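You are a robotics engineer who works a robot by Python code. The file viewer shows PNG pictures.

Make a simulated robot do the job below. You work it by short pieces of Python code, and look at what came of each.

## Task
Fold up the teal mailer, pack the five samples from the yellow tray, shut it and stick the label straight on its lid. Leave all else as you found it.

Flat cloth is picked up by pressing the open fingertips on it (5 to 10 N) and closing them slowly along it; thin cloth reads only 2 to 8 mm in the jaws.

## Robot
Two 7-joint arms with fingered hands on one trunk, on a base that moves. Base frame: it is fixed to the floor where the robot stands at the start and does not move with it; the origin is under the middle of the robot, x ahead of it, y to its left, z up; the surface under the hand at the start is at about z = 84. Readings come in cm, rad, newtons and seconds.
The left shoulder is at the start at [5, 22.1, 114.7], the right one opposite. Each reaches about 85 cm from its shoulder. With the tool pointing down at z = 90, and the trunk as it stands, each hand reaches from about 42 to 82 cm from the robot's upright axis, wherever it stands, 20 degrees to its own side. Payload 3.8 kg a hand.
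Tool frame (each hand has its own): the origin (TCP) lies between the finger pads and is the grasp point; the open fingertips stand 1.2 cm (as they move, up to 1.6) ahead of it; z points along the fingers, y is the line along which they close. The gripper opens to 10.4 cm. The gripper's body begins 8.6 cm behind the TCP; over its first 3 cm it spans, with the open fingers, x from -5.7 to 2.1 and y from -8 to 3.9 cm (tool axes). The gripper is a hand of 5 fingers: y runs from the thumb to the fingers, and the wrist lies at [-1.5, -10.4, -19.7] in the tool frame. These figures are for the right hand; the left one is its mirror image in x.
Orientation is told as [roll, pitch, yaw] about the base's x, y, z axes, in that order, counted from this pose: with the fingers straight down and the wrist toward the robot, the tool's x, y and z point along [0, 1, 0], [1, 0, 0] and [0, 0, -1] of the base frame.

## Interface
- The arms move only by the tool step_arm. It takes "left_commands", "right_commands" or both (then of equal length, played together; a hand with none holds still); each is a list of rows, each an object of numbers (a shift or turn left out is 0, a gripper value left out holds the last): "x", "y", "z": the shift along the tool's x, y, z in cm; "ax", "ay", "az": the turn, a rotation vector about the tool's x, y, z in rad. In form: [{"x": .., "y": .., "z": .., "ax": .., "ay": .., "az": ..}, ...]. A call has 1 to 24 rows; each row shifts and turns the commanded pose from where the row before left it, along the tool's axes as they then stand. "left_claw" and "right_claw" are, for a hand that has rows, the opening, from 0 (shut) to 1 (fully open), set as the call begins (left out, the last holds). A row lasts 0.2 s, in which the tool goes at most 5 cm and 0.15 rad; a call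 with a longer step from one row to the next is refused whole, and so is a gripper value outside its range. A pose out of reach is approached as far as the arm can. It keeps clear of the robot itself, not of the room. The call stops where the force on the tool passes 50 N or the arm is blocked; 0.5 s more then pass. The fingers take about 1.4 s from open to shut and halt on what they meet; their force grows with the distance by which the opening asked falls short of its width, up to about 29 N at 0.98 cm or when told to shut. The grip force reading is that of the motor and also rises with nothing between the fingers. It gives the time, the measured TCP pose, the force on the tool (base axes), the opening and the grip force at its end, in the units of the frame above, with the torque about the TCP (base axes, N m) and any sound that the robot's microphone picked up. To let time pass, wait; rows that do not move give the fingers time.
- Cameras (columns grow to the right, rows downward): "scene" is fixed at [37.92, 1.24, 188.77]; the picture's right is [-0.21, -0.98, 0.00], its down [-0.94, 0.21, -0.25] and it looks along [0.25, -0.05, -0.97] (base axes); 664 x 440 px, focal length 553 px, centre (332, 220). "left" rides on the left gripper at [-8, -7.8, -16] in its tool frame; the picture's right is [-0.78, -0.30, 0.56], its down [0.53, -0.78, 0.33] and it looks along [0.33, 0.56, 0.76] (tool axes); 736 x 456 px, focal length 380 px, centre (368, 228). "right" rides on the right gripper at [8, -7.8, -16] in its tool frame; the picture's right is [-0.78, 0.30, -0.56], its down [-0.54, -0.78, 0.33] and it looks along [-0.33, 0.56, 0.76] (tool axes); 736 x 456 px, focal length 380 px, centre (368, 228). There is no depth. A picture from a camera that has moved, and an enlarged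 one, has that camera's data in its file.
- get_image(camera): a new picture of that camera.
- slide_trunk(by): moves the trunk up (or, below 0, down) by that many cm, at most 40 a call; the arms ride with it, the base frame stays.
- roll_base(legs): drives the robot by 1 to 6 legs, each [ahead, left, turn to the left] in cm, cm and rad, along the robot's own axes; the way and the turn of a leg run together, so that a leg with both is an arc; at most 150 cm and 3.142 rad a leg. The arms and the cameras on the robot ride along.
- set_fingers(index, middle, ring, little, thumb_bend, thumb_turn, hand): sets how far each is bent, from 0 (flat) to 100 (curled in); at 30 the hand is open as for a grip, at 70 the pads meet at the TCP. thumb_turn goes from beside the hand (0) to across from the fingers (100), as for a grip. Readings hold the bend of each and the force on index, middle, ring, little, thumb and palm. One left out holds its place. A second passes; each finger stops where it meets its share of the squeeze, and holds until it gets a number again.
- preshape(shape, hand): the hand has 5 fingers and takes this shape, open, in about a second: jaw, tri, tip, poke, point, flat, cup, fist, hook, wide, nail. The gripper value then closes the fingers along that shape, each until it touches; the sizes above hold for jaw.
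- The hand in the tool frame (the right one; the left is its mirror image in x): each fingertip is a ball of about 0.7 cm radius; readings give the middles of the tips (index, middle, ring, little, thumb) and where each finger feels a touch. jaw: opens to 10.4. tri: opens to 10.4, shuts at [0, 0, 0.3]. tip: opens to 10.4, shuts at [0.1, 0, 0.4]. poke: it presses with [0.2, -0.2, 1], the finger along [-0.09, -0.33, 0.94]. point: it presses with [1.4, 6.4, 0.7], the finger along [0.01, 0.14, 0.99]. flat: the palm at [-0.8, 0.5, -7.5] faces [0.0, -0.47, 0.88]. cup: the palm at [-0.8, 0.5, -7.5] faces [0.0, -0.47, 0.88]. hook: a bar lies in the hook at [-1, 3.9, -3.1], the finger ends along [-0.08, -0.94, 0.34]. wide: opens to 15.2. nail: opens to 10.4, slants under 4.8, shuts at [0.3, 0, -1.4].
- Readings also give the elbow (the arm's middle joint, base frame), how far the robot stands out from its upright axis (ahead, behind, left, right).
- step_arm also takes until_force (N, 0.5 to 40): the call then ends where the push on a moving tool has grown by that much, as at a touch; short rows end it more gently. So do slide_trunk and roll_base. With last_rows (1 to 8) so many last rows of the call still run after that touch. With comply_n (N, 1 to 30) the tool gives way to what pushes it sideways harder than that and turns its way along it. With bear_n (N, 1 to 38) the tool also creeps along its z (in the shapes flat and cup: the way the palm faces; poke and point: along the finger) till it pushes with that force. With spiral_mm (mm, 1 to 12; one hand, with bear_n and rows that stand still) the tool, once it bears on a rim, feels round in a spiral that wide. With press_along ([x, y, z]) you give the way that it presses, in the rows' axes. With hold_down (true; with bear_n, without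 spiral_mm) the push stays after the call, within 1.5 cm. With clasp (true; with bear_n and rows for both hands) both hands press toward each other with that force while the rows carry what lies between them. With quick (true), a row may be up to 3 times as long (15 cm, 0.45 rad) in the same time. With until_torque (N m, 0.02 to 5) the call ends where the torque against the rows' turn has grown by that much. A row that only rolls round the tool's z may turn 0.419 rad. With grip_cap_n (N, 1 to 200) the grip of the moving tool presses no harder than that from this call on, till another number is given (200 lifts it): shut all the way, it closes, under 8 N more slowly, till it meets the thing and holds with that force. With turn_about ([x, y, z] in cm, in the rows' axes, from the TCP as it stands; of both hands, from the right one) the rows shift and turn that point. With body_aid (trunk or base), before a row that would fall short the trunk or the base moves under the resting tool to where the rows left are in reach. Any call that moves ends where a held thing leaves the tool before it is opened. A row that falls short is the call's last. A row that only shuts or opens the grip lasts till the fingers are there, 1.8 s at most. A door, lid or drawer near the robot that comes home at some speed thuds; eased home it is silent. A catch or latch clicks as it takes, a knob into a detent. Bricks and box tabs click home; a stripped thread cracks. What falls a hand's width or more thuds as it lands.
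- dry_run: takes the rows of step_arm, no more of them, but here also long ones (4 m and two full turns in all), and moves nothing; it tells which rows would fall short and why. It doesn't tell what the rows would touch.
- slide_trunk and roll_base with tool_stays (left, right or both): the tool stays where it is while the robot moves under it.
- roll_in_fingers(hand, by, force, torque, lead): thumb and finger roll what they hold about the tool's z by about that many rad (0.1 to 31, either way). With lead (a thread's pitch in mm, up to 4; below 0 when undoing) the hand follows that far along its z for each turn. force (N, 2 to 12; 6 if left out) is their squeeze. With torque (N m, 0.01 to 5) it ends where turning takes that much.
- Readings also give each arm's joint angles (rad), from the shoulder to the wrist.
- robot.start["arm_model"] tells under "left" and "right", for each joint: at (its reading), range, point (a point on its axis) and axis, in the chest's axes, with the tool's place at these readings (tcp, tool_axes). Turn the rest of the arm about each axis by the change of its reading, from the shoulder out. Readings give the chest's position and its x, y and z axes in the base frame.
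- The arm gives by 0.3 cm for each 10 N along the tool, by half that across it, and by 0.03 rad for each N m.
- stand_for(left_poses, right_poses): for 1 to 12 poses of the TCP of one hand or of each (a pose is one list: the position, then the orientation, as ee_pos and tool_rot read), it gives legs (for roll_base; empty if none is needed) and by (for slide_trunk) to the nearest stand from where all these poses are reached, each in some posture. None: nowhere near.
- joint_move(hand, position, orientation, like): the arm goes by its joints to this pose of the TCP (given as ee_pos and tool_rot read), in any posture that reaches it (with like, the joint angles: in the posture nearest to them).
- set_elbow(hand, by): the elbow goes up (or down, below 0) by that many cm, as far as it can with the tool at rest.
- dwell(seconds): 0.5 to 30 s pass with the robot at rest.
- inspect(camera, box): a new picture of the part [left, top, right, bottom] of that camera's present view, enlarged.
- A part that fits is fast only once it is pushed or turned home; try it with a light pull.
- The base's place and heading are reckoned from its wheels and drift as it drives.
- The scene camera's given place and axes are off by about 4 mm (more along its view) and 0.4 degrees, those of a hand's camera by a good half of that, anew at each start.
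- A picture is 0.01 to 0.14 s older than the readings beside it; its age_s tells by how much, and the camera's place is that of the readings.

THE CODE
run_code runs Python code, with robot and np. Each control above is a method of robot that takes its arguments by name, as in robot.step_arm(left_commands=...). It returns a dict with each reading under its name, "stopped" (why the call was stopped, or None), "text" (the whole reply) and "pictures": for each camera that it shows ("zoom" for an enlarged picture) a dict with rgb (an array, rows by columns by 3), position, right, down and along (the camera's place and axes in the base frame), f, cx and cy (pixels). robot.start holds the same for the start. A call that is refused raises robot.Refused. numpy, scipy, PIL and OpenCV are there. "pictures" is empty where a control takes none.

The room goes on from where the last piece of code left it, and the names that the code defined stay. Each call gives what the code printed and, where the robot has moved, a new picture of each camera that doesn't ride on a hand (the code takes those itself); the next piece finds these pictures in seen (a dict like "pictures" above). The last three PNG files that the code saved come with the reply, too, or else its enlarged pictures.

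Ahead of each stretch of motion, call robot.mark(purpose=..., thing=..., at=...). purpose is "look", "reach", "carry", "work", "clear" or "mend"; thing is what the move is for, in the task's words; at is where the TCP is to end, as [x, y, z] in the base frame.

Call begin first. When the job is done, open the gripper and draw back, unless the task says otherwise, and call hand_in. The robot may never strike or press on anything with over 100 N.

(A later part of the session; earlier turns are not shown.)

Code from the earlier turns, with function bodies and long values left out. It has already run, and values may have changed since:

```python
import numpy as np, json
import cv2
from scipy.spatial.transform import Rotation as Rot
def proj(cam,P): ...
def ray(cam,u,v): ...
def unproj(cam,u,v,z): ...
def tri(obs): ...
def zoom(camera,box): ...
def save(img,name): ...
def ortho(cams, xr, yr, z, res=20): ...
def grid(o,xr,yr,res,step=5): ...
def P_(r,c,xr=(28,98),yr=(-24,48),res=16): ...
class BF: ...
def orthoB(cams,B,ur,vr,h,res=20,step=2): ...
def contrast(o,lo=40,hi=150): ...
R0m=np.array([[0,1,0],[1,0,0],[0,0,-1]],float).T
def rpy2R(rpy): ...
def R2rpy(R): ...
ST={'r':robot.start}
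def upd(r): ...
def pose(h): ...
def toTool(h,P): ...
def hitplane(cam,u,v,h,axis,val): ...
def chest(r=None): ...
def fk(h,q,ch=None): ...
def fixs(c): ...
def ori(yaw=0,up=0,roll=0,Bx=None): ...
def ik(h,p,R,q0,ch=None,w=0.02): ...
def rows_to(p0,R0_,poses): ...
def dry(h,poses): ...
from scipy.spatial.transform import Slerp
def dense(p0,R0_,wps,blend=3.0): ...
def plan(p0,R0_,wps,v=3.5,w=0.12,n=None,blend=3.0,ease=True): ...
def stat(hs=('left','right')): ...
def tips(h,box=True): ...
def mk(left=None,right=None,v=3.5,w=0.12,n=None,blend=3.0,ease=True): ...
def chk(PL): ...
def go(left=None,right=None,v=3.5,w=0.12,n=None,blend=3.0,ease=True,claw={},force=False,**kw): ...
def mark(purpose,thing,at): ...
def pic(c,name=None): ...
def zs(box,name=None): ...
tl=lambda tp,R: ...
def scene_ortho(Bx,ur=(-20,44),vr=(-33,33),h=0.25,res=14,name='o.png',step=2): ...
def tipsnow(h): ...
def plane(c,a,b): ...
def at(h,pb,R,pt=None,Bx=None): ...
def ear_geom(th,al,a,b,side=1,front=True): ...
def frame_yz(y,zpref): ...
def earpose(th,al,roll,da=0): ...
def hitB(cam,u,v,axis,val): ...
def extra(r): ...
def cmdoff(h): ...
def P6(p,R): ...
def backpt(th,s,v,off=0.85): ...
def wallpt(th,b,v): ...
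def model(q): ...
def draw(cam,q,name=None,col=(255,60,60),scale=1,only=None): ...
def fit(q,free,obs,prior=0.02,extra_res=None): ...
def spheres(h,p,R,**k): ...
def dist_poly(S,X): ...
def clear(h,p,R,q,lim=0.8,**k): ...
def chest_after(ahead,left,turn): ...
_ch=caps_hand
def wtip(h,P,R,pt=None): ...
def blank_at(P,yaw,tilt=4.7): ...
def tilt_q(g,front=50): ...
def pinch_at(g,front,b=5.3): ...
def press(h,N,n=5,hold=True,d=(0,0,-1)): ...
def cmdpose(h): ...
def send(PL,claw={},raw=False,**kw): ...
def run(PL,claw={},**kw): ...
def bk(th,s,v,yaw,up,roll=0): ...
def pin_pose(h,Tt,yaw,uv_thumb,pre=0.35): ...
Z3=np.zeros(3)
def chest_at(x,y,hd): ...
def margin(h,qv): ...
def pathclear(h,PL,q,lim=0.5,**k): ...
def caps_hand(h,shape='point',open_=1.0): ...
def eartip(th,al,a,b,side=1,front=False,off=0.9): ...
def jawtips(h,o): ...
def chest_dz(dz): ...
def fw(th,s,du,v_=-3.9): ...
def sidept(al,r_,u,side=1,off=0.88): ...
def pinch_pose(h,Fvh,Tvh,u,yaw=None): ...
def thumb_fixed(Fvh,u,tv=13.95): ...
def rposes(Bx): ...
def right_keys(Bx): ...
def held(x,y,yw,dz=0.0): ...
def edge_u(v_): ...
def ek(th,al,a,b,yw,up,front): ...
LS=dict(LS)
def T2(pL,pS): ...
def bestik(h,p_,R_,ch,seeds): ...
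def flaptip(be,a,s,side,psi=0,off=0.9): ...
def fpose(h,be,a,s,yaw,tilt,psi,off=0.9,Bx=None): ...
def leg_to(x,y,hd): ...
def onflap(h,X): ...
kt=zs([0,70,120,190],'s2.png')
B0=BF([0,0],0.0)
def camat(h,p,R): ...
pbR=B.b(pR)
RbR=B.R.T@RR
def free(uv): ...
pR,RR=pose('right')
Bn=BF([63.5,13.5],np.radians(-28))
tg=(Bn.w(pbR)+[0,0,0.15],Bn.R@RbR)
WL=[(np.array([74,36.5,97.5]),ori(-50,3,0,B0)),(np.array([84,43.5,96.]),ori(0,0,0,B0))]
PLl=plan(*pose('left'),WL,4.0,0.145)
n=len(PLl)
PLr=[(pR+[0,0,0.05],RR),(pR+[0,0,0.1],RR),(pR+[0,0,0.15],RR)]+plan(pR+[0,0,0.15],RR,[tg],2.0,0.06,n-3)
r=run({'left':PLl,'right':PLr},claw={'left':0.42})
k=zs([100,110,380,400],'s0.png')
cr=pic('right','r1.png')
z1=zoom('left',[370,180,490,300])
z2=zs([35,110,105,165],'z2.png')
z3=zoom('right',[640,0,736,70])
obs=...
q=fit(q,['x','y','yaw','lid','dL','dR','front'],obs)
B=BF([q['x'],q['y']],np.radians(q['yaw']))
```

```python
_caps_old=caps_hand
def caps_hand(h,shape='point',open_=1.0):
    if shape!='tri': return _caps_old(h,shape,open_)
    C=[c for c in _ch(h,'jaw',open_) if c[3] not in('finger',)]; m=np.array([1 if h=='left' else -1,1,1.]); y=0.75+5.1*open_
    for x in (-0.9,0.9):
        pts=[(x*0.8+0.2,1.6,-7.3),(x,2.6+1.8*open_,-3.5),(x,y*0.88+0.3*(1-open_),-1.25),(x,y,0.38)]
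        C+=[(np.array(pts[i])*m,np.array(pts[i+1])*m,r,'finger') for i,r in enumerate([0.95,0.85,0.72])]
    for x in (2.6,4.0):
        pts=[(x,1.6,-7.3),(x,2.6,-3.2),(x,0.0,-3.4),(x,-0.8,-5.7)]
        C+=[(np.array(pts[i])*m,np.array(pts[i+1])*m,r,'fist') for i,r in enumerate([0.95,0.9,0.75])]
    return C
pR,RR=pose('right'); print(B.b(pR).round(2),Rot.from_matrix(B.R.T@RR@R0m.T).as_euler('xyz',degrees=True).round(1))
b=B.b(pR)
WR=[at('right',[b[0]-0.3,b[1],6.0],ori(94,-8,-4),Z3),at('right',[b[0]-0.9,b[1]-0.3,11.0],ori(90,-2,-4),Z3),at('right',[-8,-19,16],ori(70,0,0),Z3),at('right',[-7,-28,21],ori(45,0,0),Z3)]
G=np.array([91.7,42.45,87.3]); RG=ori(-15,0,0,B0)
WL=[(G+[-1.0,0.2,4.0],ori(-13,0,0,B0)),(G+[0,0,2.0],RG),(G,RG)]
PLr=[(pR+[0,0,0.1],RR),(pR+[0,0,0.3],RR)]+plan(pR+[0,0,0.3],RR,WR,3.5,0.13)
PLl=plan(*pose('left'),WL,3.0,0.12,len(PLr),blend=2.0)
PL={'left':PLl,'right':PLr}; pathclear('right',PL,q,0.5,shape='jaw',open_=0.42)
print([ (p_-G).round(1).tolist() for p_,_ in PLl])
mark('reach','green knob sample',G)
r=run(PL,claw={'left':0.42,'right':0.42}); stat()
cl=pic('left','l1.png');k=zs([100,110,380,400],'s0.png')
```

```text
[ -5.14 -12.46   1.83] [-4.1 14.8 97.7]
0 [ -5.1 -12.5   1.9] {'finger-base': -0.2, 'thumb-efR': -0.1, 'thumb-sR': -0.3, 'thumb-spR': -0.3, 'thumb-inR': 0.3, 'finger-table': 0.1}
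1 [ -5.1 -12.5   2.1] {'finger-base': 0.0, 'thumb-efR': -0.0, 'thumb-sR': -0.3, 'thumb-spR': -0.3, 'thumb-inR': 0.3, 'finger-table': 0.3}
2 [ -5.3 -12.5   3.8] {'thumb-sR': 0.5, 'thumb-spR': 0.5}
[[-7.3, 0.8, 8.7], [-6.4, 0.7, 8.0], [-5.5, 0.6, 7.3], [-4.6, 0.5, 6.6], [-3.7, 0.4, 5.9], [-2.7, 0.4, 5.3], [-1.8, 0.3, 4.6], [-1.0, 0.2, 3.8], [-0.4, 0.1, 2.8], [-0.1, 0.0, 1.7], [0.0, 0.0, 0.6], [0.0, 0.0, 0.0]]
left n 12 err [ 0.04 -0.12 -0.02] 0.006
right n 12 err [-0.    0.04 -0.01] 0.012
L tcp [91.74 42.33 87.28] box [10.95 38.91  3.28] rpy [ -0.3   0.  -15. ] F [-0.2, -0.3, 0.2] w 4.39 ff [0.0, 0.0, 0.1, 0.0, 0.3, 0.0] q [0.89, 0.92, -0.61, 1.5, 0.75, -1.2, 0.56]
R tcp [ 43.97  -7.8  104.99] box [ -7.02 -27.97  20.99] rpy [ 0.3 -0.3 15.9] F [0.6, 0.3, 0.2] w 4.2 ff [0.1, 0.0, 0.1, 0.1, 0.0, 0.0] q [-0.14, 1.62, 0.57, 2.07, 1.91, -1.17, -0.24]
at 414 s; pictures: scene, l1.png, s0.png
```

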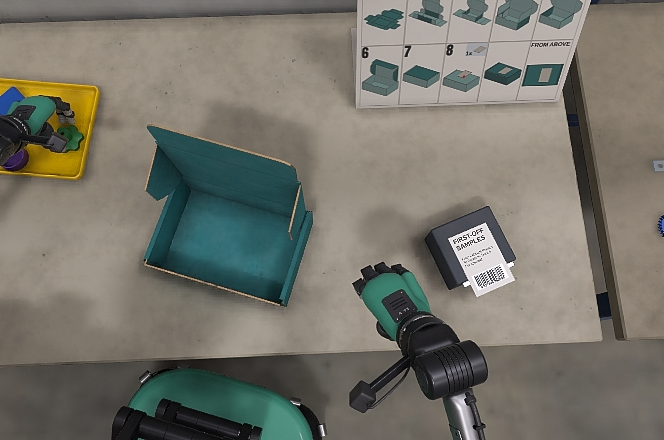

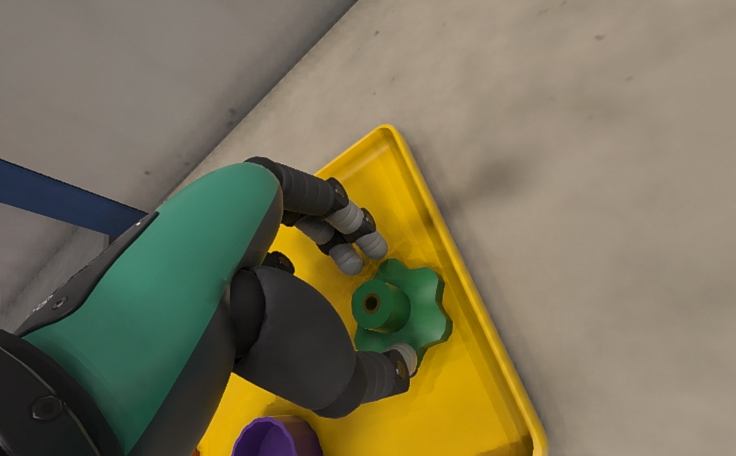

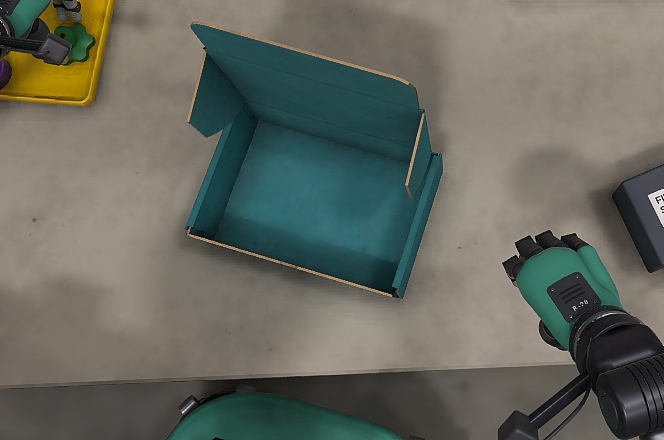

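```python
p,R=pose('left'); print('stem in tool',(R.T@(unproj(cl,371,302,87.8)-p)).round(2))
obs=[(k,'front',1,187,233),(k,'front',2,392,295),(k,'dL',6,189,122),(k,'dL',5,206,137),(k,'dL',7,205,49),(k,'dR',6,406,185),(k,'dR',7,422,111),(k,'back',2,441,154)]
q=fit(q,['x','y','yaw','lid','dL','dR'],obs); B=BF([q['x'],q['y']],np.radians(q['yaw']))
mark('work','green knob sample (grip)',p)
r=upd(robot.step_arm(left_commands=[{}],left_claw=0.0,grip_cap_n=12)); extra(r); stat(('left',))
for yw,up in ((0,0),(0,-8),(-20,-5),(-35,-5)):
    w=at('left',[-3.9,-7.5,3.25],ori(yw,up,0),Z3); print(yw,up,clear('left',*w,q,1.2,shape='tri',open_=0.4),ik('left',*w,ST['r']['left_joint angles'])[0].round(2))
cl=pic('left','l1.png')
```

```text
stem in tool [ 0.05 -0.44 -0.52]
{'x': 63.48, 'y': 13.51, 'yaw': -29.04, 'lid': -0.34, 'dL': 90.68, 'dR': 88.38} res cm [0.05 0.13 0.08 0.06 0.04 0.01 0.18 0.34]
  > left_mean force: [-0.01, -0.14, 0.43]
  > left_touch: [[-0.65, 1.96, 0.84], [0.44, 2.25, 1.16], -, -, [0.23, -1.98, 0.59]]
  > right_mean force: [0.06, -0.03, 0.13]
L tcp [91.85 42.41 87.38] box [10.77 39.04  3.38] rpy [ -0.3  -0.1 -15. ] F [-0.1, 0.3, 2.0] w 3.55 ff [0.7, 2.4, 0.0, 0.0, 2.9, 0.0] q [0.89, 0.92, -0.61, 1.5, 0.75, -1.2, 0.56]
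0 0 {'thumb-front': 0.1} [ 1.15  0.19 -1.28  1.8   0.41 -1.71  1.31]
0 -8 {'thumb-front': 1.0} [ 1.22  0.18 -1.26  1.71  0.6  -1.7   1.29]
-20 -5 {'thumb-front': 0.8} [ 1.18  0.27 -1.24  1.79  0.63 -1.52  0.96]
-35 -5 {'thumb-front': 1.1, 'finger-inR': 0.8} [ 1.21  0.32 -1.25  1.79  0.77 -1.37  0.71]
at 414 s; pictures: scene, l1.png
```

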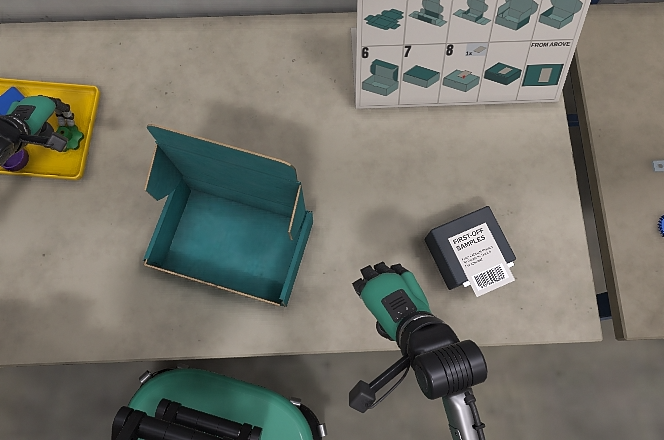

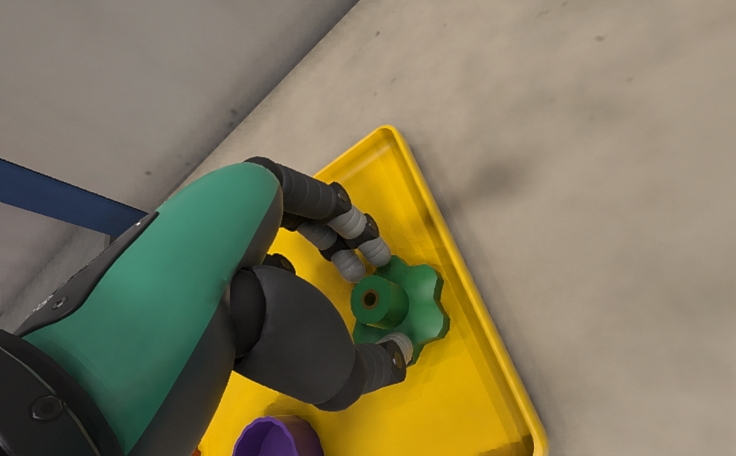

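```python
r=ST['r']; print(r['left_fingertips'],r['left_touch'],r['left_grasp_force'],r['left_bend'])
z1=zoom('left',[320,230,470,380]); save(z1['rgb'],'z1.png')
p,R=pose('left'); print((R.T@(unproj(cl,370,298,87.8)-p)).round(2))
z3=zoom('right',[150,100,450,300]); cr=pic('right','r1.png')
```

```text
[[-0.85, 2.4, 0.42], [0.91, 2.48, 0.42], [2.49, -0.7, -5.71], [3.73, -0.83, -6.38], [-0.01, -2.47, 0.34]] [[-0.65, 1.96, 0.84], [0.44, 2.25, 1.16], None, None, [0.23, -1.98, 0.59]] 5.3 [57.0, 57.0, 96.0, 97.0, 56.0, 100.0]
[ 0.11 -0.19 -0.42]
at 414 s; pictures: z1.png, r1.png
```

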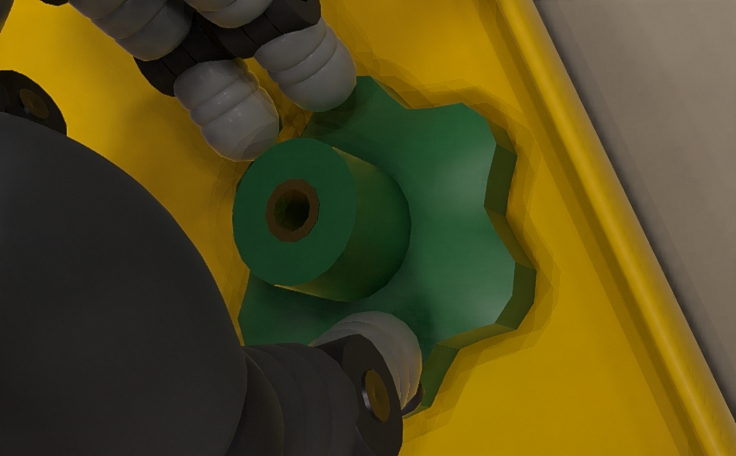

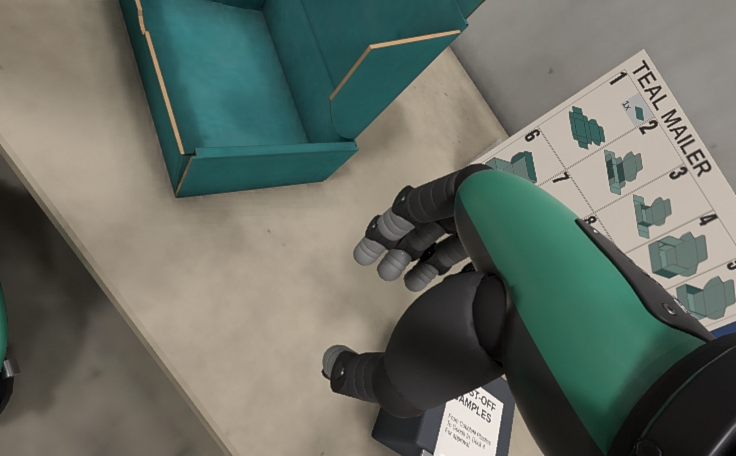

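```python
im=cv2.resize(LS['rgb'][40:170,180:330],None,fx=5,fy=5,interpolation=cv2.INTER_CUBIC); save(im,'z1.png')
save(kt['rgb'],'z2.png')
# cap from the scene zoom (rim) and blue cover corners
for z in (86.5,86.8):
    a,b,c_,d=[unproj(kt,*uv,z) for uv in ((-6,312),(85,312),(42,266),(38,359))]; print('cap',z,((a+b+c_+d)/4).round(2),np.linalg.norm(a-b).round(2),np.linalg.norm(c_-d).round(2))
print([unproj(kt,*uv,85.9).round(2) for uv in ((50,61),(146,158),(68,228))])
```

```text
cap 86.5 [90.17 53.6  86.5 ] 4.89 5.36
cap 86.8 [90.01 53.44 86.8 ] 4.88 5.35
[array([105.46,  52.28,  85.9 ]), array([98.37, 47.53, 85.9 ]), array([95.09, 52.05, 85.9 ])]
at 414 s; pictures: z1.png, z2.png
```

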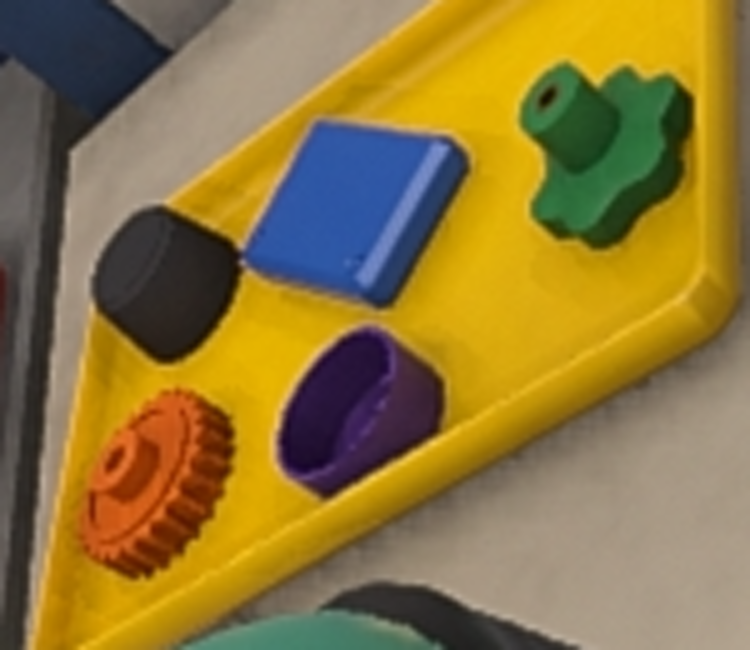

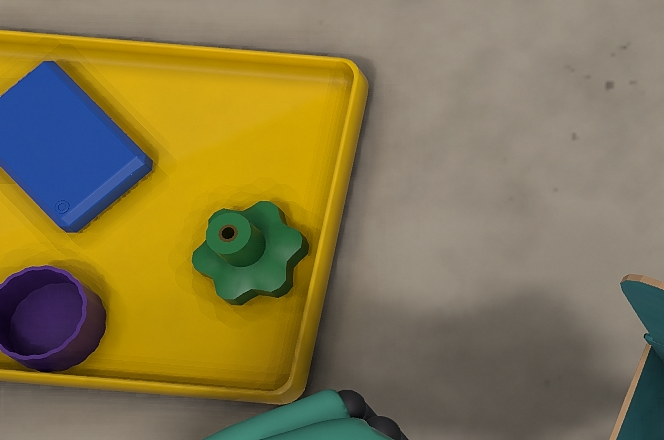

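```python
def L5(x,y): return (180+x/5,40+y/5)
kk=unproj(LS,*L5(547,97),87.8); print('knob by LS',kk.round(2)); dLS=np.array([91.7,42.45,87.8])-kk; dLS[2]=0
def circ(cam,pts,z,off=0):
    X=np.array([unproj(cam,*p_,z) for p_ in pts])[:,:2]; A=np.c_[2*X,np.ones(len(X))]; s=np.linalg.lstsq(A,(X**2).sum(1),rcond=None)[0]
    c=s[:2]; r=np.sqrt(s[2]+c@c); return (c+(off[:2] if np.ndim(off) else 0)).round(2),round(2*r,2),np.abs(np.linalg.norm(X-c,axis=1)-r).max().round(2)
print('gear',circ(LS,[L5(*p_) for p_ in ((182,390),(130,420),(92,470),(82,530),(110,565),(160,535),(200,470),(205,415))],85.7,dLS))
print('foot top',circ(LS,[L5(*p_) for p_ in ((158,205),(120,228),(95,270),(100,308),(135,295),(170,240))],87.3,dLS))
print('foot bottom',circ(LS,[L5(*p_) for p_ in ((238,250),(238,290),(210,335),(170,362))],84.35,dLS))
print('cap',circ(LS,[L5(*p_) for p_ in ((372,325),(320,355),(282,410),(285,470),(330,465),(375,410),(392,350))],86.8,dLS))
print('blue',[(unproj(LS,*L5(*p_),85.9)+dLS).round(1) for p_ in ((317,120),(445,135),(360,285),(243,262))])
```

```text
knob by LS [92.24 43.14 87.8 ]
gear (array([96.36, 63.4 ]), np.float64(7.11), np.float64(0.29))
foot top (array([105.22,  60.93]), np.float64(4.67), np.float64(0.17))
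foot bottom (array([105.43,  61.03]), np.float64(5.04), np.float64(0.06))
cap (array([89.46, 53.34]), np.float64(5.19), np.float64(0.12))
blue [array([105.4,  52.4,  85.9]), array([98.2, 47.4, 85.9]), array([95.1, 52.1, 85.9]), array([101.9,  57. ,  85.9])]
at 414 s; pictures: none, as the robot has not moved
```

```python
ITEM={'knob':dict(r=3.0,w=5.7,h=1.25,top=3.5),'cap':dict(r=2.6,w=5.2,h=1.6,top=2.6),'cover':dict(r=None,w=5.7,h=1.3,top=1.7),'gear':dict(r=3.55,w=7.1,h=1.25,top=2.6),'foot':dict(r=2.55,w=5.0,h=1.9,top=3.2)}
def handS(nm,yaw,extra_open=0.7):
    it=ITEM[nm]; S_,rr,names=spheres('left',np.zeros(3),ori(yaw,0,0,B0),shape='tri',open_=(it['w']+extra_open)/10.4)
    return S_+[0,0,it['h']+0.25],rr
def boxdist(P,rr):
    def bx(lo,hi): return np.linalg.norm(np.maximum(np.maximum(np.array(lo)-P,P-np.array(hi)),0),axis=-1)
    d=np.minimum.reduce([bx([8.25,-13,0],[8.6,13,32.5]),bx([-8.4,12.05,0],[8.4,13,8.5]),bx([-8.4,-13,0],[8.4,-12.05,8.5]),bx([-9.2,-13,4],[-8.65,13,8.3]),bx([-8.8,-13,0],[-8.3,13,4]),bx([1.2,11.6,11],[8.4,12,24]),bx([1.2,-12,11],[8.4,-11.6,24])])
    return (d-rr).min(-1)
def outline(nm,u,v,yaw):
    it=ITEM[nm]
    if it['r']: a=np.linspace(0,2*np.pi,20,endpoint=False); return np.c_[u+it['r']*np.cos(a),v+it['r']*np.sin(a)]
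    Q=Rot.from_euler('z',yaw,degrees=True).as_matrix()[:2,:2]; t=np.linspace(-1,1,7)
    P=np.r_[np.c_[2.85*t,4.3+0*t],np.c_[2.85*t,-4.3+0*t],np.c_[2.85+0*t,4.3*t],np.c_[-2.85+0*t,4.3*t]]; return P@Q.T+[u,v]
def sdf(nm,u,v,yaw,P):
    it=ITEM[nm]; D=P[:,:2]-[u,v]
    if it['r']: return np.linalg.norm(D,axis=1)-it['r']
    Q=Rot.from_euler('z',yaw,degrees=True).as_matrix()[:2,:2]; L=np.abs(D@Q)-[2.85,4.3]; return np.linalg.norm(np.maximum(L,0),axis=1)+np.minimum(L.max(1),0)
HS={}
def hs(nm,yaw):
    k_=(nm,int(round(yaw/5))*5)
    if k_ not in HS: HS[k_]=handS(nm,k_[1])
    return HS[k_]
def score(order,X,det=False):
    m=[]
    for i,nm in enumerate(order):
        u,v,yw=X[i]; O=outline(nm,u,v,yw); S_,rr=hs(nm,yw); P=S_+[u,v,0]
        a=[boxdist(P,rr),O[:,0].min()+7.5,8.2-O[:,0].max(),11.3-np.abs(O[:,1]).max()]
        for j in range(i):
            lo=P[:,2]-rr<ITEM[order[j]]['top']+0.5
            a+=[(sdf(order[j],*X[j],P[lo])-rr[lo]).min(),sdf(order[j],*X[j],O).min()]
        m.append(a)
    if det: return m
    f=np.concatenate(m); return f.min()+0.05*np.minimum(f,1.5).mean()-0.0004*np.abs(np.array(X)[:,2]+20).mean()
import itertools,time
rng=np.random.default_rng(1); best=[]; t0=time.time()
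while time.time()-t0<45:
    order=['knob']+list(rng.permutation(['cap','cover','gear','foot']))
    X=np.c_[rng.uniform(-4,4,5),rng.uniform(-7,7,5),rng.choice(np.arange(-100,15,5),5)].astype(float); s=score(order,X)
    for it in range(1800):
        T=max(0.05,1.5*(1-it/1500)); Y=X.copy(); i=rng.integers(5); Y[i,:2]+=rng.normal(0,T,2)
        if rng.random()<0.4: Y[i,2]=np.clip(Y[i,2]+rng.choice([-20,-10,-5,5,10,20]),-105,15)
        s2=score(order,Y)
        if s2>s-0.03*T*rng.random(): X,s=Y,s2
    best.append((s,order,X))
best.sort(key=lambda a:-a[0]); print(len(best))
for s,o,X in best[:5]: print(round(s,2),[str(a) for a in o],X.round(1).tolist())
```

```text
7
0.21 ['knob', 'gear', 'cap', 'cover', 'foot'] [[-3.9, -3.2, -75.0], [-2.5, 6.7, -30.0], [3.3, -1.4, -20.0], [3.2, -1.4, -15.0], [0.2, -8.6, -10.0]]
-0.09 ['knob', 'cap', 'cover', 'gear', 'foot'] [[-4.6, 1.0, -65.0], [2.5, -2.1, -95.0], [-2.7, -7.0, -100.0], [2.9, 6.1, 5.0], [2.5, -2.1, -45.0]]
-0.3 ['knob', 'cap', 'gear', 'cover', 'foot'] [[2.6, -2.6, -50.0], [-5.0, 1.3, -75.0], [2.8, -1.7, -5.0], [-0.2, 6.9, 0.0], [-3.6, -7.4, -40.0]]
-0.72 ['knob', 'gear', 'foot', 'cap', 'cover'] [[3.2, -4.3, -10.0], [-4.0, -7.2, -45.0], [-0.9, 6.2, -35.0], [3.8, 0.5, 5.0], [3.4, -2.1, 15.0]]
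-0.95 ['knob', 'gear', 'cap', 'cover', 'foot'] [[2.8, 3.6, -35.0], [0.6, -4.0, -50.0], [0.6, -4.0, -55.0], [-0.5, -5.2, -50.0], [-3.6, 8.1, -35.0]]
at 414 s; pictures: none, as the robot has not moved
```

```python
from scipy.optimize import minimize
ITEM['cap']['h']=2.0; ITEM['foot']['h']=2.4
HB={nm:handS(nm,0) for nm in ITEM}
def sdf3(nm,u,v,yaw,P):
    d=sdf(nm,u,v,yaw,P); z=P[:,2]-0.25
    if nm in('knob','gear'):
        r0,h0_,r1,h1=(3.0,1.35,1.2,3.5) if nm=='knob' else (3.55,1.45,1.1,2.7)
        n=np.array([h1-h0_,r0-r1]); n=n/np.linalg.norm(n); return np.maximum(np.maximum(d,d*n[0]+(z-h0_)*n[1]),z-h1)
    dz=z-ITEM[nm]['top']; return np.where((d>0)&(dz>0),np.hypot(d,dz),np.maximum(d,dz))
def margins(order,X):
    m={}
    for i,nm in enumerate(order):
        u,v,yw=X[i]; O=outline(nm,u,v,yw); S_,rr=HB[nm]; P=S_@Rot.from_euler('z',yw,degrees=True).as_matrix().T+[u,v,0]
        m[nm+'-box']=boxdist(P,rr); m[nm+'-walls']=min(O[:,0].min()+7.6,8.2-O[:,0].max(),11.35-np.abs(O[:,1]).max())
        for j in range(i):
            m[nm+'hand-'+order[j]]=(sdf3(order[j],*X[j],P)-rr).min(); m[nm+'-'+order[j]]=min(sdf(order[j],*X[j],O).min(),sdf(nm,u,v,yw,outline(order[j],*X[j])).min())
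    return m
def opt(order,X0):
    sc=np.tile([1,1,20.],len(order))
    f=lambda x:np.log(np.exp(-6*np.array(list(margins(order,(x*sc).reshape(-1,3)).values()))).sum())/6
    s=minimize(f,np.array(X0,float).ravel()/sc,method='L-BFGS-B',bounds=[(-6,6),(-9,9),(-5.2,0.8)]*len(order),options=dict(maxiter=40,eps=0.02)); X=(s.x*sc).reshape(-1,3)
    m=margins(order,X); print(order,X.round(1).tolist(),{a:round(float(b),2) for a,b in sorted(m.items(),key=lambda t:t[1])[:7]}); return X
X1=opt(['knob','cover','gear','cap','foot'],[[-4.2,-0.8,-70],[2.7,-6.5,0],[2.2,5.3,0],[-4.3,-7.5,-65],[-4.5,6,-70]])
X2=opt(['knob','cover','gear','cap','foot'],[[3,-7.5,0],[2.7,0.8,0],[-3.6,4,-75],[-4.3,-6,-75],[2,8,-30]])
X3=opt(['knob','gear','cover','cap','foot'],[[3,-7.5,0],[2.2,-0.5,0],[-0.5,7,-85],[-4.3,-7.5,-65],[-4.8,-1,-70]])
X4=opt(['knob','cap','gear','cover','foot'],[[3,-7.8,0],[3.3,-1.6,0],[2.2,5.3,0],[-3,-7,-90],[-4.8,3,-70]])
```

```text
['knob', 'cover', 'gear', 'cap', 'foot'] [[-3.0, -1.1, -70.0], [3.0, -6.0, -6.2], [2.3, 5.3, -0.1], [-4.4, -7.1, -57.1], [-4.5, 6.4, -69.2]] {'cap-box': 0.47, 'foothand-knob': 0.52, 'cover-box': 0.54, 'foot-box': 0.55, 'foot-walls': 0.58, 'cap-knob': 0.58, 'cap-walls': 0.59}
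['knob', 'cover', 'gear', 'cap', 'foot'] [[3.0, -7.5, -0.1], [2.8, 0.5, -5.7], [-3.7, 4.0, -75.3], [-4.3, -6.0, -75.0], [2.0, 8.2, -25.9]] {'foot-box': -1.6, 'gear-walls': 0.36, 'gear-cover': 0.43, 'foothand-cover': 0.5, 'foot-walls': 0.6, 'knob-box': 0.62, 'cover-knob': 0.68}
['knob', 'gear', 'cover', 'cap', 'foot'] [[3.0, -7.7, -0.2], [2.3, -0.8, -0.2], [-0.7, 7.5, -86.5], [-4.3, -7.3, -54.9], [-4.5, -0.0, -67.1]] {'cover-box': -1.6, 'cap-box': 0.3, 'foothand-cap': 0.39, 'gear-knob': 0.48, 'foot-walls': 0.51, 'coverhand-gear': 0.52, 'knob-walls': 0.6}
['knob', 'cap', 'gear', 'cover', 'foot'] [[3.7, -7.8, -0.1], [3.3, -1.6, -0.0], [2.2, 5.3, 0.0], [-3.4, -7.0, -90.2], [-4.8, 3.0, -70.0]] {'cover-knob': -0.16, 'knob-box': -0.14, 'cover-walls': -0.13, 'foot-walls': 0.26, 'cap-box': 0.38, 'cover-box': 0.39, 'knob-walls': 0.55}
at 414 s; pictures: none, as the robot has not moved
```

```python
LAY=dict(zip(['knob','cover','gear','cap','foot'],X1))
p,R=pose('left'); G=unproj(cl,370,298,87.8); G[2]=85.6; print(G)
mark('mend','green knob sample (grip it by the rim)',G)
r=send({'left':[(p,R),(p,R),(p+(G-p)*0.3,R),(p+(G-p)*0.7,R),(G,R)]},claw={'left':0.72},until_force=5); stat(('left',))
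cl=pic('left','l1.png')
```

```text
[91.69561622 42.56492242 85.6       ]
  > left_touch: [-, [1.18, 4.53, 1.14], -, -, -]
left n 5 err [-0.05  0.18  0.  ] 0.004
L tcp [91.65 42.74 85.6 ] box [10.43 39.23  1.6 ] rpy [ -0.2  -0.3 -15. ] F [0.8, -0.1, 1.5] w 7.39 ff [0.0, 1.2, 0.0, 0.1, 0.1, 0.0] q [0.85, 0.92, -0.61, 1.5, 0.74, -1.16, 0.57]
at 417 s; pictures: scene, l1.png
```

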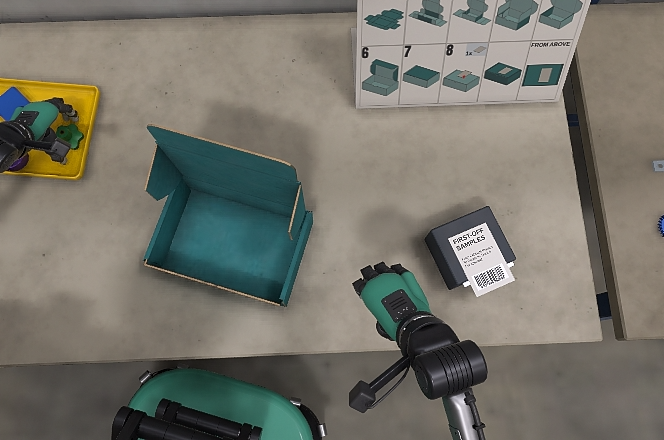

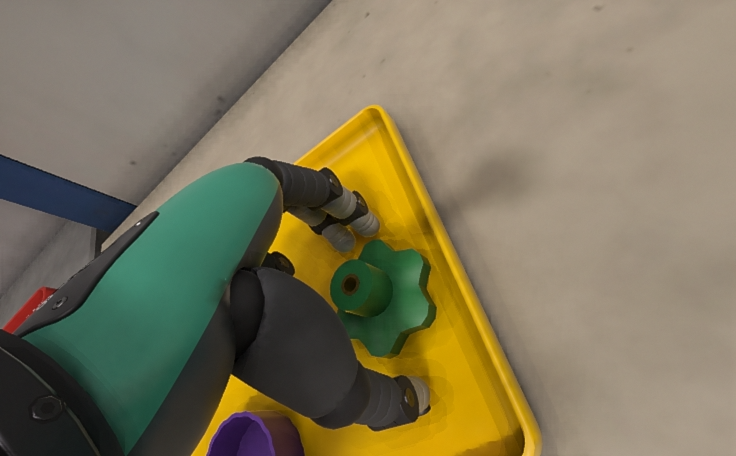

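```python
mark('work','green knob sample (grip)',[91.65,42.7,85.7])
r=upd(robot.step_arm(left_commands=[{'z':-0.12}]+[{}]*4,left_claw=0.0,grip_cap_n=12)); extra(r); stat(('left',)); print(r['left_fingertips'],r['left_grasp_force'])
cl=pic('left','l1.png')
```

```text
> left_mean force: [0.2, -0.09, 1.04]
  > left_touch: [-, [0.98, 2.61, 0.7], -, -, [0.06, -3.11, 0.31]]
  > right_mean force: [-0.24, -0.29, -0.07]
L tcp [91.67 42.74 85.6 ] box [10.45 39.24  1.6 ] rpy [ -0.2  -0.2 -15. ] F [0.0, 0.1, 1.6] w 5.34 ff [0.1, 2.0, 0.1, 0.1, 0.8, 0.0] q [0.85, 0.92, -0.61, 1.5, 0.74, -1.16, 0.57]
[[-0.89, 3.35, 0.33], [0.92, 2.87, 0.35], [2.46, -0.69, -5.51], [3.77, -0.82, -6.18], [0.08, -3.8, 0.33]] 8.5
at 419 s; pictures: scene, l1.png
```

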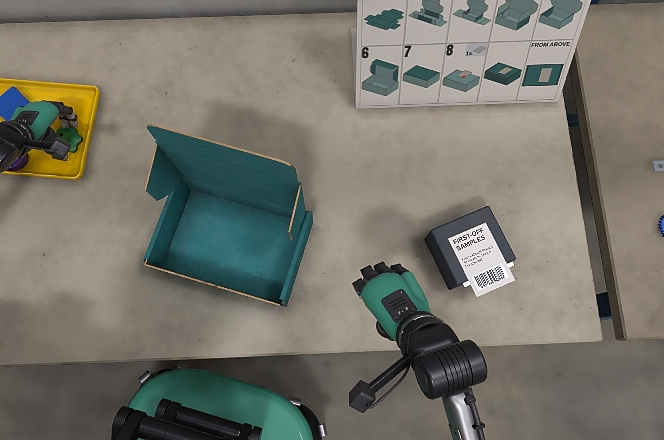

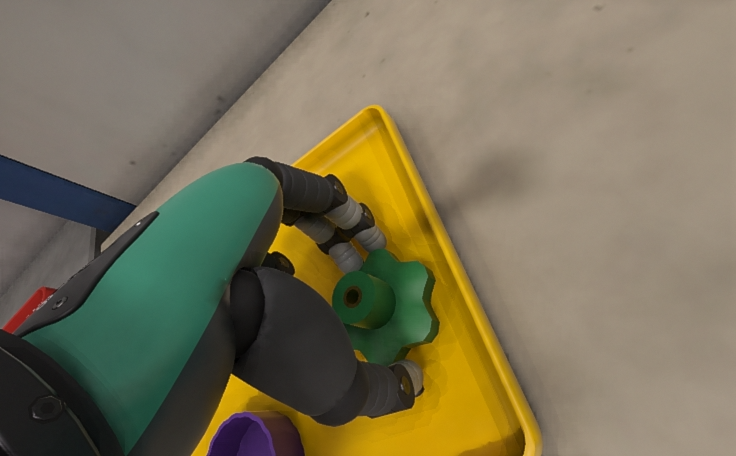

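```python
mark('carry','green knob sample',B.w([LAY['knob'][0],LAY['knob'][1],1.5]))
r=upd(robot.step_arm(left_commands=[{}]*2+[{'z':-0.3},{'z':-0.7},{'z':-1.0},{'z':-1.0}])); extra(r); stat(('left',)); print(r['left_fingertips'],r['left_grasp_force'],r['stopped'])
cl=pic('left','l1.png')
```

```text
> left_touch: [[-0.9, 2.55, 0.39], [0.78, 2.41, 0.3], -, -, [0.1, -3.02, 0.32]]
L tcp [91.84 42.82 88.61] box [10.56 39.39  4.61] rpy [ -0.3  -0.1 -14.9] F [-0.4, 0.5, 0.3] w 4.8 ff [5.7, 5.3, 0.1, 0.1, 11.1, 0.0] q [0.9, 0.93, -0.59, 1.52, 0.76, -1.23, 0.55]
[[-0.91, 3.06, 0.47], [0.92, 2.87, 0.35], [2.54, -0.47, -6.56], [3.74, -0.53, -7.21], [-0.01, -3.44, 0.28]] 11.9 None
at 420 s; pictures: scene, l1.png
```

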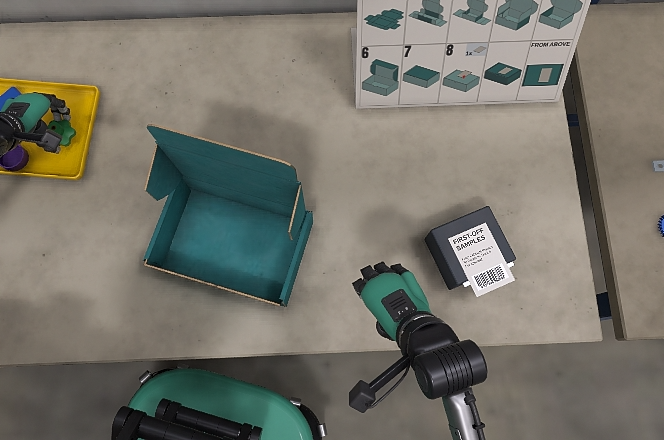

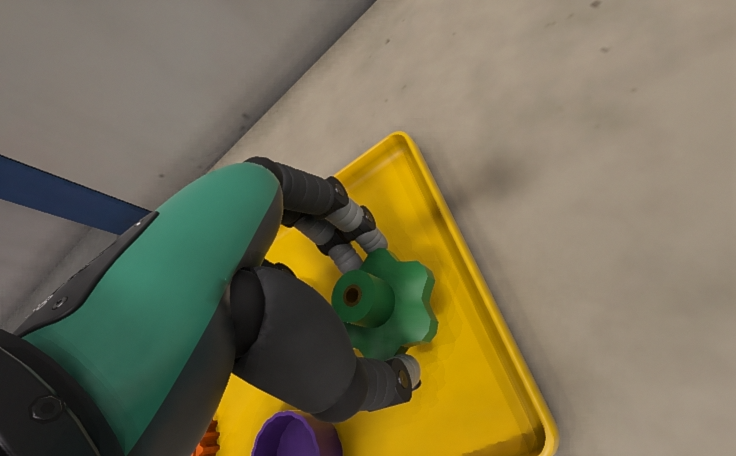

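```python
def objclear(PL,c_t,rad,hb,ht,lim=0.6):
    M=model(q); a=np.linspace(0,2*np.pi,16,endpoint=False)
    for i,(p,R) in enumerate(PL['left']):
        P=np.array([p+R@(c_t+[rad*np.cos(t),rad*np.sin(t),z]) for t in a for z in (hb,ht)])
        d={n:round(float(dist_poly(P,X).min()-0.14),1) for n,X in M.items() if n in('front','back','lid','dL','dR','sL','spL','inL','inR','spR')}
        d={n:x for n,x in d.items() if x<lim}
        if d: print('obj',i,B.b(p).round(1),d)
def carry_path(nm,c_t,htcp,first,hover=0.8):
    u,v,yw=LAY[nm]; Rp=ori(yw,0,0); y0_=np.degrees(ST['r']['left_tool_rot'][2]-B.ang)
    yy=lambda f:ori(y0_+(yw-y0_)*f,0,0)
    end=B.w([u,v,htcp])-Rp@np.array([c_t[0],c_t[1],0]); e=B.b(end)
    return first+[(B.w([-1.5,28,12.3]),yy(0.4)),(B.w([-6.8,17,12.6]),yy(0.75)),(B.w([min(e[0],-4.5) if e[0]<0 else -5,e[1]+2.5,12.3]),yy(0.97)),(end+[0,0,9.0],Rp),(end+[0,0,hover],Rp)],(end,Rp)
p,R=pose('left'); ct=np.array([0.1,-0.28,0])
W,wE=carry_path('knob',ct,1.55,[(p+[-2.5,-1,4.5],R)])
PL=mk(left=W,v=4.5,w=0.14,blend=3.0); print(len(PL['left']))
pathclear('left',PL,q,0.7,shape='tri',open_=0.5); objclear(PL,ct,3.0,1.2,-0.2); print(chk(PL))
```

```text
17
True
at 420 s; pictures: scene
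```

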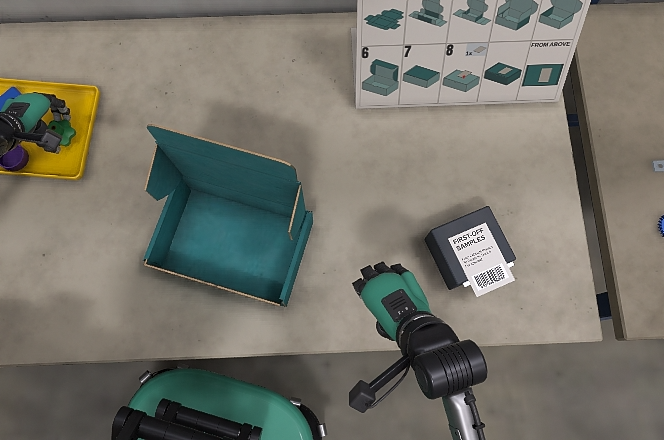

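```python
pathclear('left',PL,q,1.5,shape='tri',open_=0.5); objclear(PL,ct,3.0,1.2,-0.2,1.5)
r=send(mk(left=W,v=4.2,w=0.13,blend=3.0)); stat(('left',))
cl=pic('left','l1.png');k=zs([100,110,380,400],'s0.png')
```

```text
11 [-5.6  9.  12.4] {'palm-dL': 1.0}
16 [-3.  -1.4  2.3] {'thumb-base': 1.1, 'finger-base': 0.9, 'thumb-table': 1.3, 'finger-table': 1.2}
  > left_touch: [[-0.8, 2.61, 0.51], [0.75, 2.37, 0.28], -, -, [0.09, -3.04, 0.28]]
left n 18 err [-0.27  0.11  0.02] 0.004
L tcp [59.93 13.85 86.37] box [-3.27 -1.43  2.37] rpy [  0.2  -0.1 -99.2] F [-0.2, 0.6, 0.2] w 4.77 ff [5.9, 5.7, 0.0, 0.0, 11.4, 0.1] q [0.99, 0.48, -0.95, 1.78, 1.12, -1.25, -0.24]
at 424 s; pictures: scene, l1.png, s0.png
```

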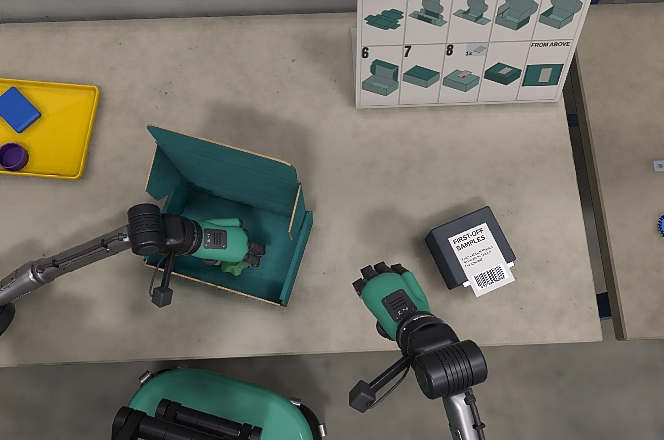

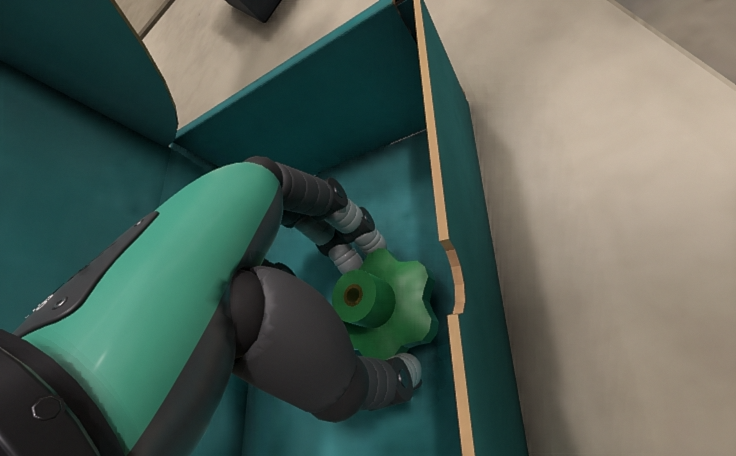

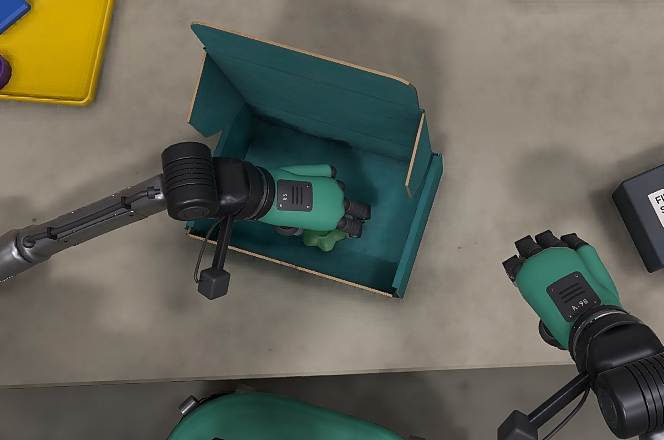

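```python
p,R=pose('left')
r=send({'left':[(p+(wE[0]+[0,0,-0.25]-p)*f,wE[1]) for f in (0.4,0.7,0.85,1.0)]},until_force=2); stat(('left',))
kt2=zs([0,80,60,180],'z2.png')
qL=ST['r']['left_joint angles']
for yw,up,ro in ((-56,0,0),(-56,0,-8),(-56,0,8),(-50,0,0)):
    j,e=ik('left',np.array([100.1,52.2,85.7]),ori(yw,up,ro,B0),[1.1,0.6,-0.6,0.8,1,-1.2,0]); print(yw,up,ro,j.round(2),round(e,2))
```

```text
> left_touch: [[-0.81, 2.57, 0.35], [0.77, 2.37, 0.29], -, -, [0.15, -3.15, 0.35]]
  > stopped in row 4 (left hand): the force on the tool changed by as much as was asked; the commanded pose now lies on the row's line, as far along as the tool got
STOPPED stopped in row 4 (left hand): the force on the tool changed by as much as was asked; the commanded pose now lies on the row's line, as far along as the tool got
left n 4 err [ 0.06 -0.14  0.21] 0.004
L tcp [60.26 13.6  85.51] box [-2.86 -1.49  1.51] rpy [  0.2  -0.1 -99.1] F [-0.6, 0.0, 0.1] w 4.81 ff [6.0, 6.2, 0.0, 0.0, 12.0, 0.0] q [0.98, 0.48, -0.96, 1.76, 1.12, -1.23, -0.26]
-56 0 0 [ 1.43  0.63 -0.42  0.19  1.16 -1.19 -1.17] 0.13
-56 0 -8 [ 1.42  0.65 -0.41  0.19  1.21 -1.24 -1.12] 1.79
-56 0 8 [ 1.13  0.78 -0.46  0.73  1.21 -1.13 -0.93] 0.0
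-50 0 0 [ 1.24  0.72 -0.45  0.51  1.21 -1.17 -0.9 ] 0.0
at 426 s; pictures: scene, z2.png
```

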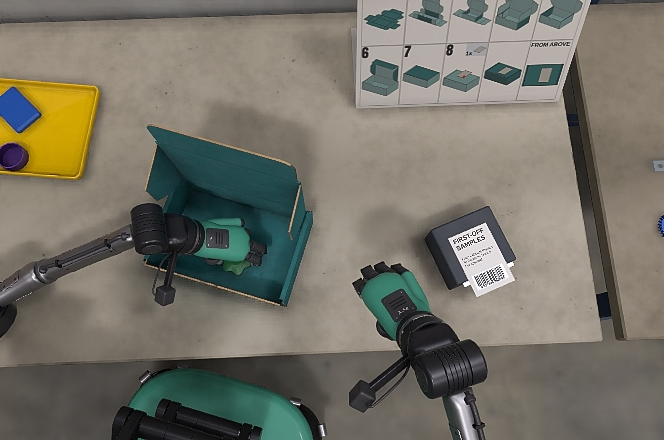

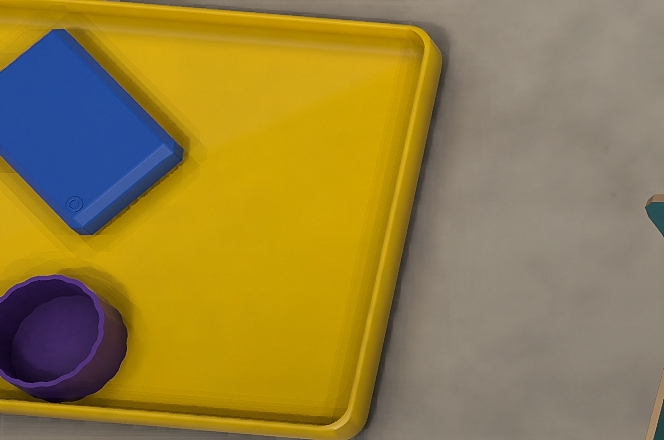

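```python
dS=np.array([-0.35,-0.35,0])
cb=[unproj(kt2,183,160,84.45)+dS,unproj(kt2,88,236,84.45)+dS]; ctp=[unproj(kt2,*uv,86.0)+dS for uv in ((166,143),(68,222),(56,29))]
print(np.round(cb,2),np.round(ctp,2),np.linalg.norm(cb[0]-cb[1]),np.degrees(np.arctan2(*(cb[0]-cb[1])[1::-1])),np.degrees(np.arctan2(*(ctp[2]-ctp[0])[1::-1])))
Gc=(ctp[1]+ctp[2])/2; Gc[2]=85.75; RGc=ori(-56,0,6,B0); print(Gc)
def back_path(goal,Rg,ymid=None):
    p,R=pose('left'); b=B.b(p); sl=Slerp([0,1],Rot.from_matrix([R,Rg])); Q=lambda f:sl(f).as_matrix()
    return [(p+[0,0,9.0],R),(B.w([min(b[0],-5.0) if b[0]<0 else -5.0,b[1]+3.0,12.2]),Q(0.05)),(B.w([-7.3,17,12.6]),Q(0.3)),(B.w([-1.5,28,12.3]),Q(0.6)),(goal,Rg)]
from scipy.spatial.transform import Slerp
p,R=pose('left')
PL=mk(left=back_path(Gc+[-1,-0.5,6.5],RGc),v=4.5,w=0.13); PL['left']=[(p,R),(p+[0,0,0.1],R)]+PL['left']
pathclear('left',PL,q,0.9,shape='tri',open_=0.63)
mark('clear','green knob sample',p+[0,0,9])
if chk(PL):
    r=send({'left':PL['left'][:5]},claw={'left':0.63})
    mark('reach','blue cover sample',Gc)
    r=send({'left':PL['left'][5:]},claw={'left':0.72},raw=True); stat(('left',))
cl=pic('left','l1.png');k=zs([100,110,380,400],'s0.png')
```

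```text
[[98.06 47.56 84.45]
 [95.17 52.17 84.45]] [[ 98.18  47.55  86.  ]
 [ 95.2   52.23  86.  ]
 [105.1   52.07  86.  ]] 5.441302362332182 -57.87337286855853 33.192520024634334
[100.14638102  52.15031347  85.75      ]
0 [-2.9 -1.5  1.5] {'thumb-base': 0.2, 'finger-base': 0.1, 'thumb-table': 0.5, 'finger-table': 0.4}
1 [-2.9 -1.5  1.6] {'thumb-base': 0.3, 'finger-base': 0.2, 'thumb-table': 0.6, 'finger-table': 0.5}
left n 5 err [-0.1   0.11  0.21] 0.005
left n 13 err [-0.13 -0.19 -0.08] 0.009
L tcp [99.02 51.46 92.17] box [12.64 50.43  8.17] rpy [  6.1   0.5 -55.9] F [-0.3, 0.4, -0.1] w 7.6 ff [0.0, 0.0, 0.0, 0.0, 0.0, 0.0] q [1.22, 0.85, -0.53, 0.84, 1.25, -1.25, -0.8]
at 431 s; pictures: scene, l1.png, s0.png
```

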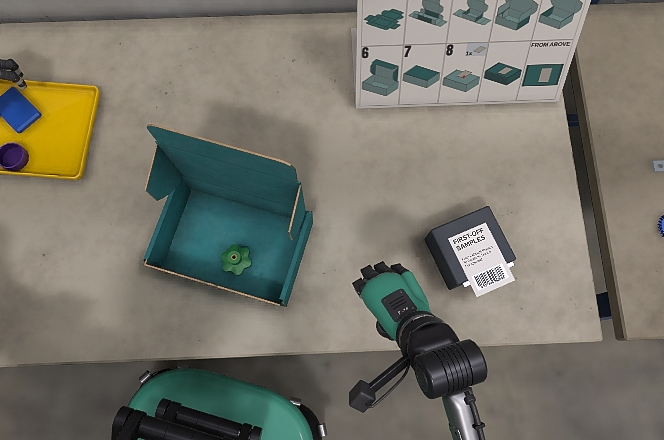

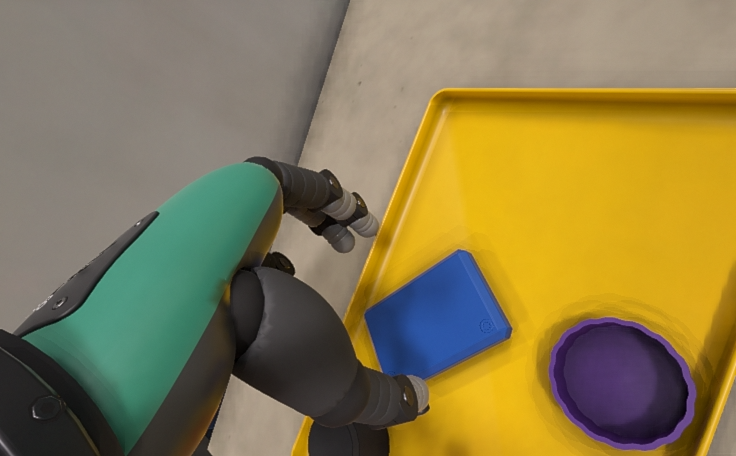

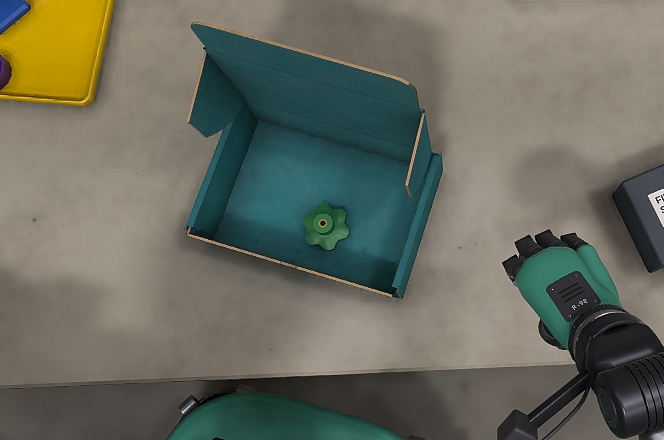

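```python
z1=zoom('left',[345,235,535,400]); save(z1['rgb'],'z1.png')
z2=zoom('left',[535,300,736,456]); save(z2['rgb'],'z2.png')
print('knob in box',B.b(unproj(k,323,223,87.7)).round(2))
cl_cover=cl
```

```text
knob in box [-2.96 -1.14  3.7 ]
at 431 s; pictures: z1.png, z2.png
```

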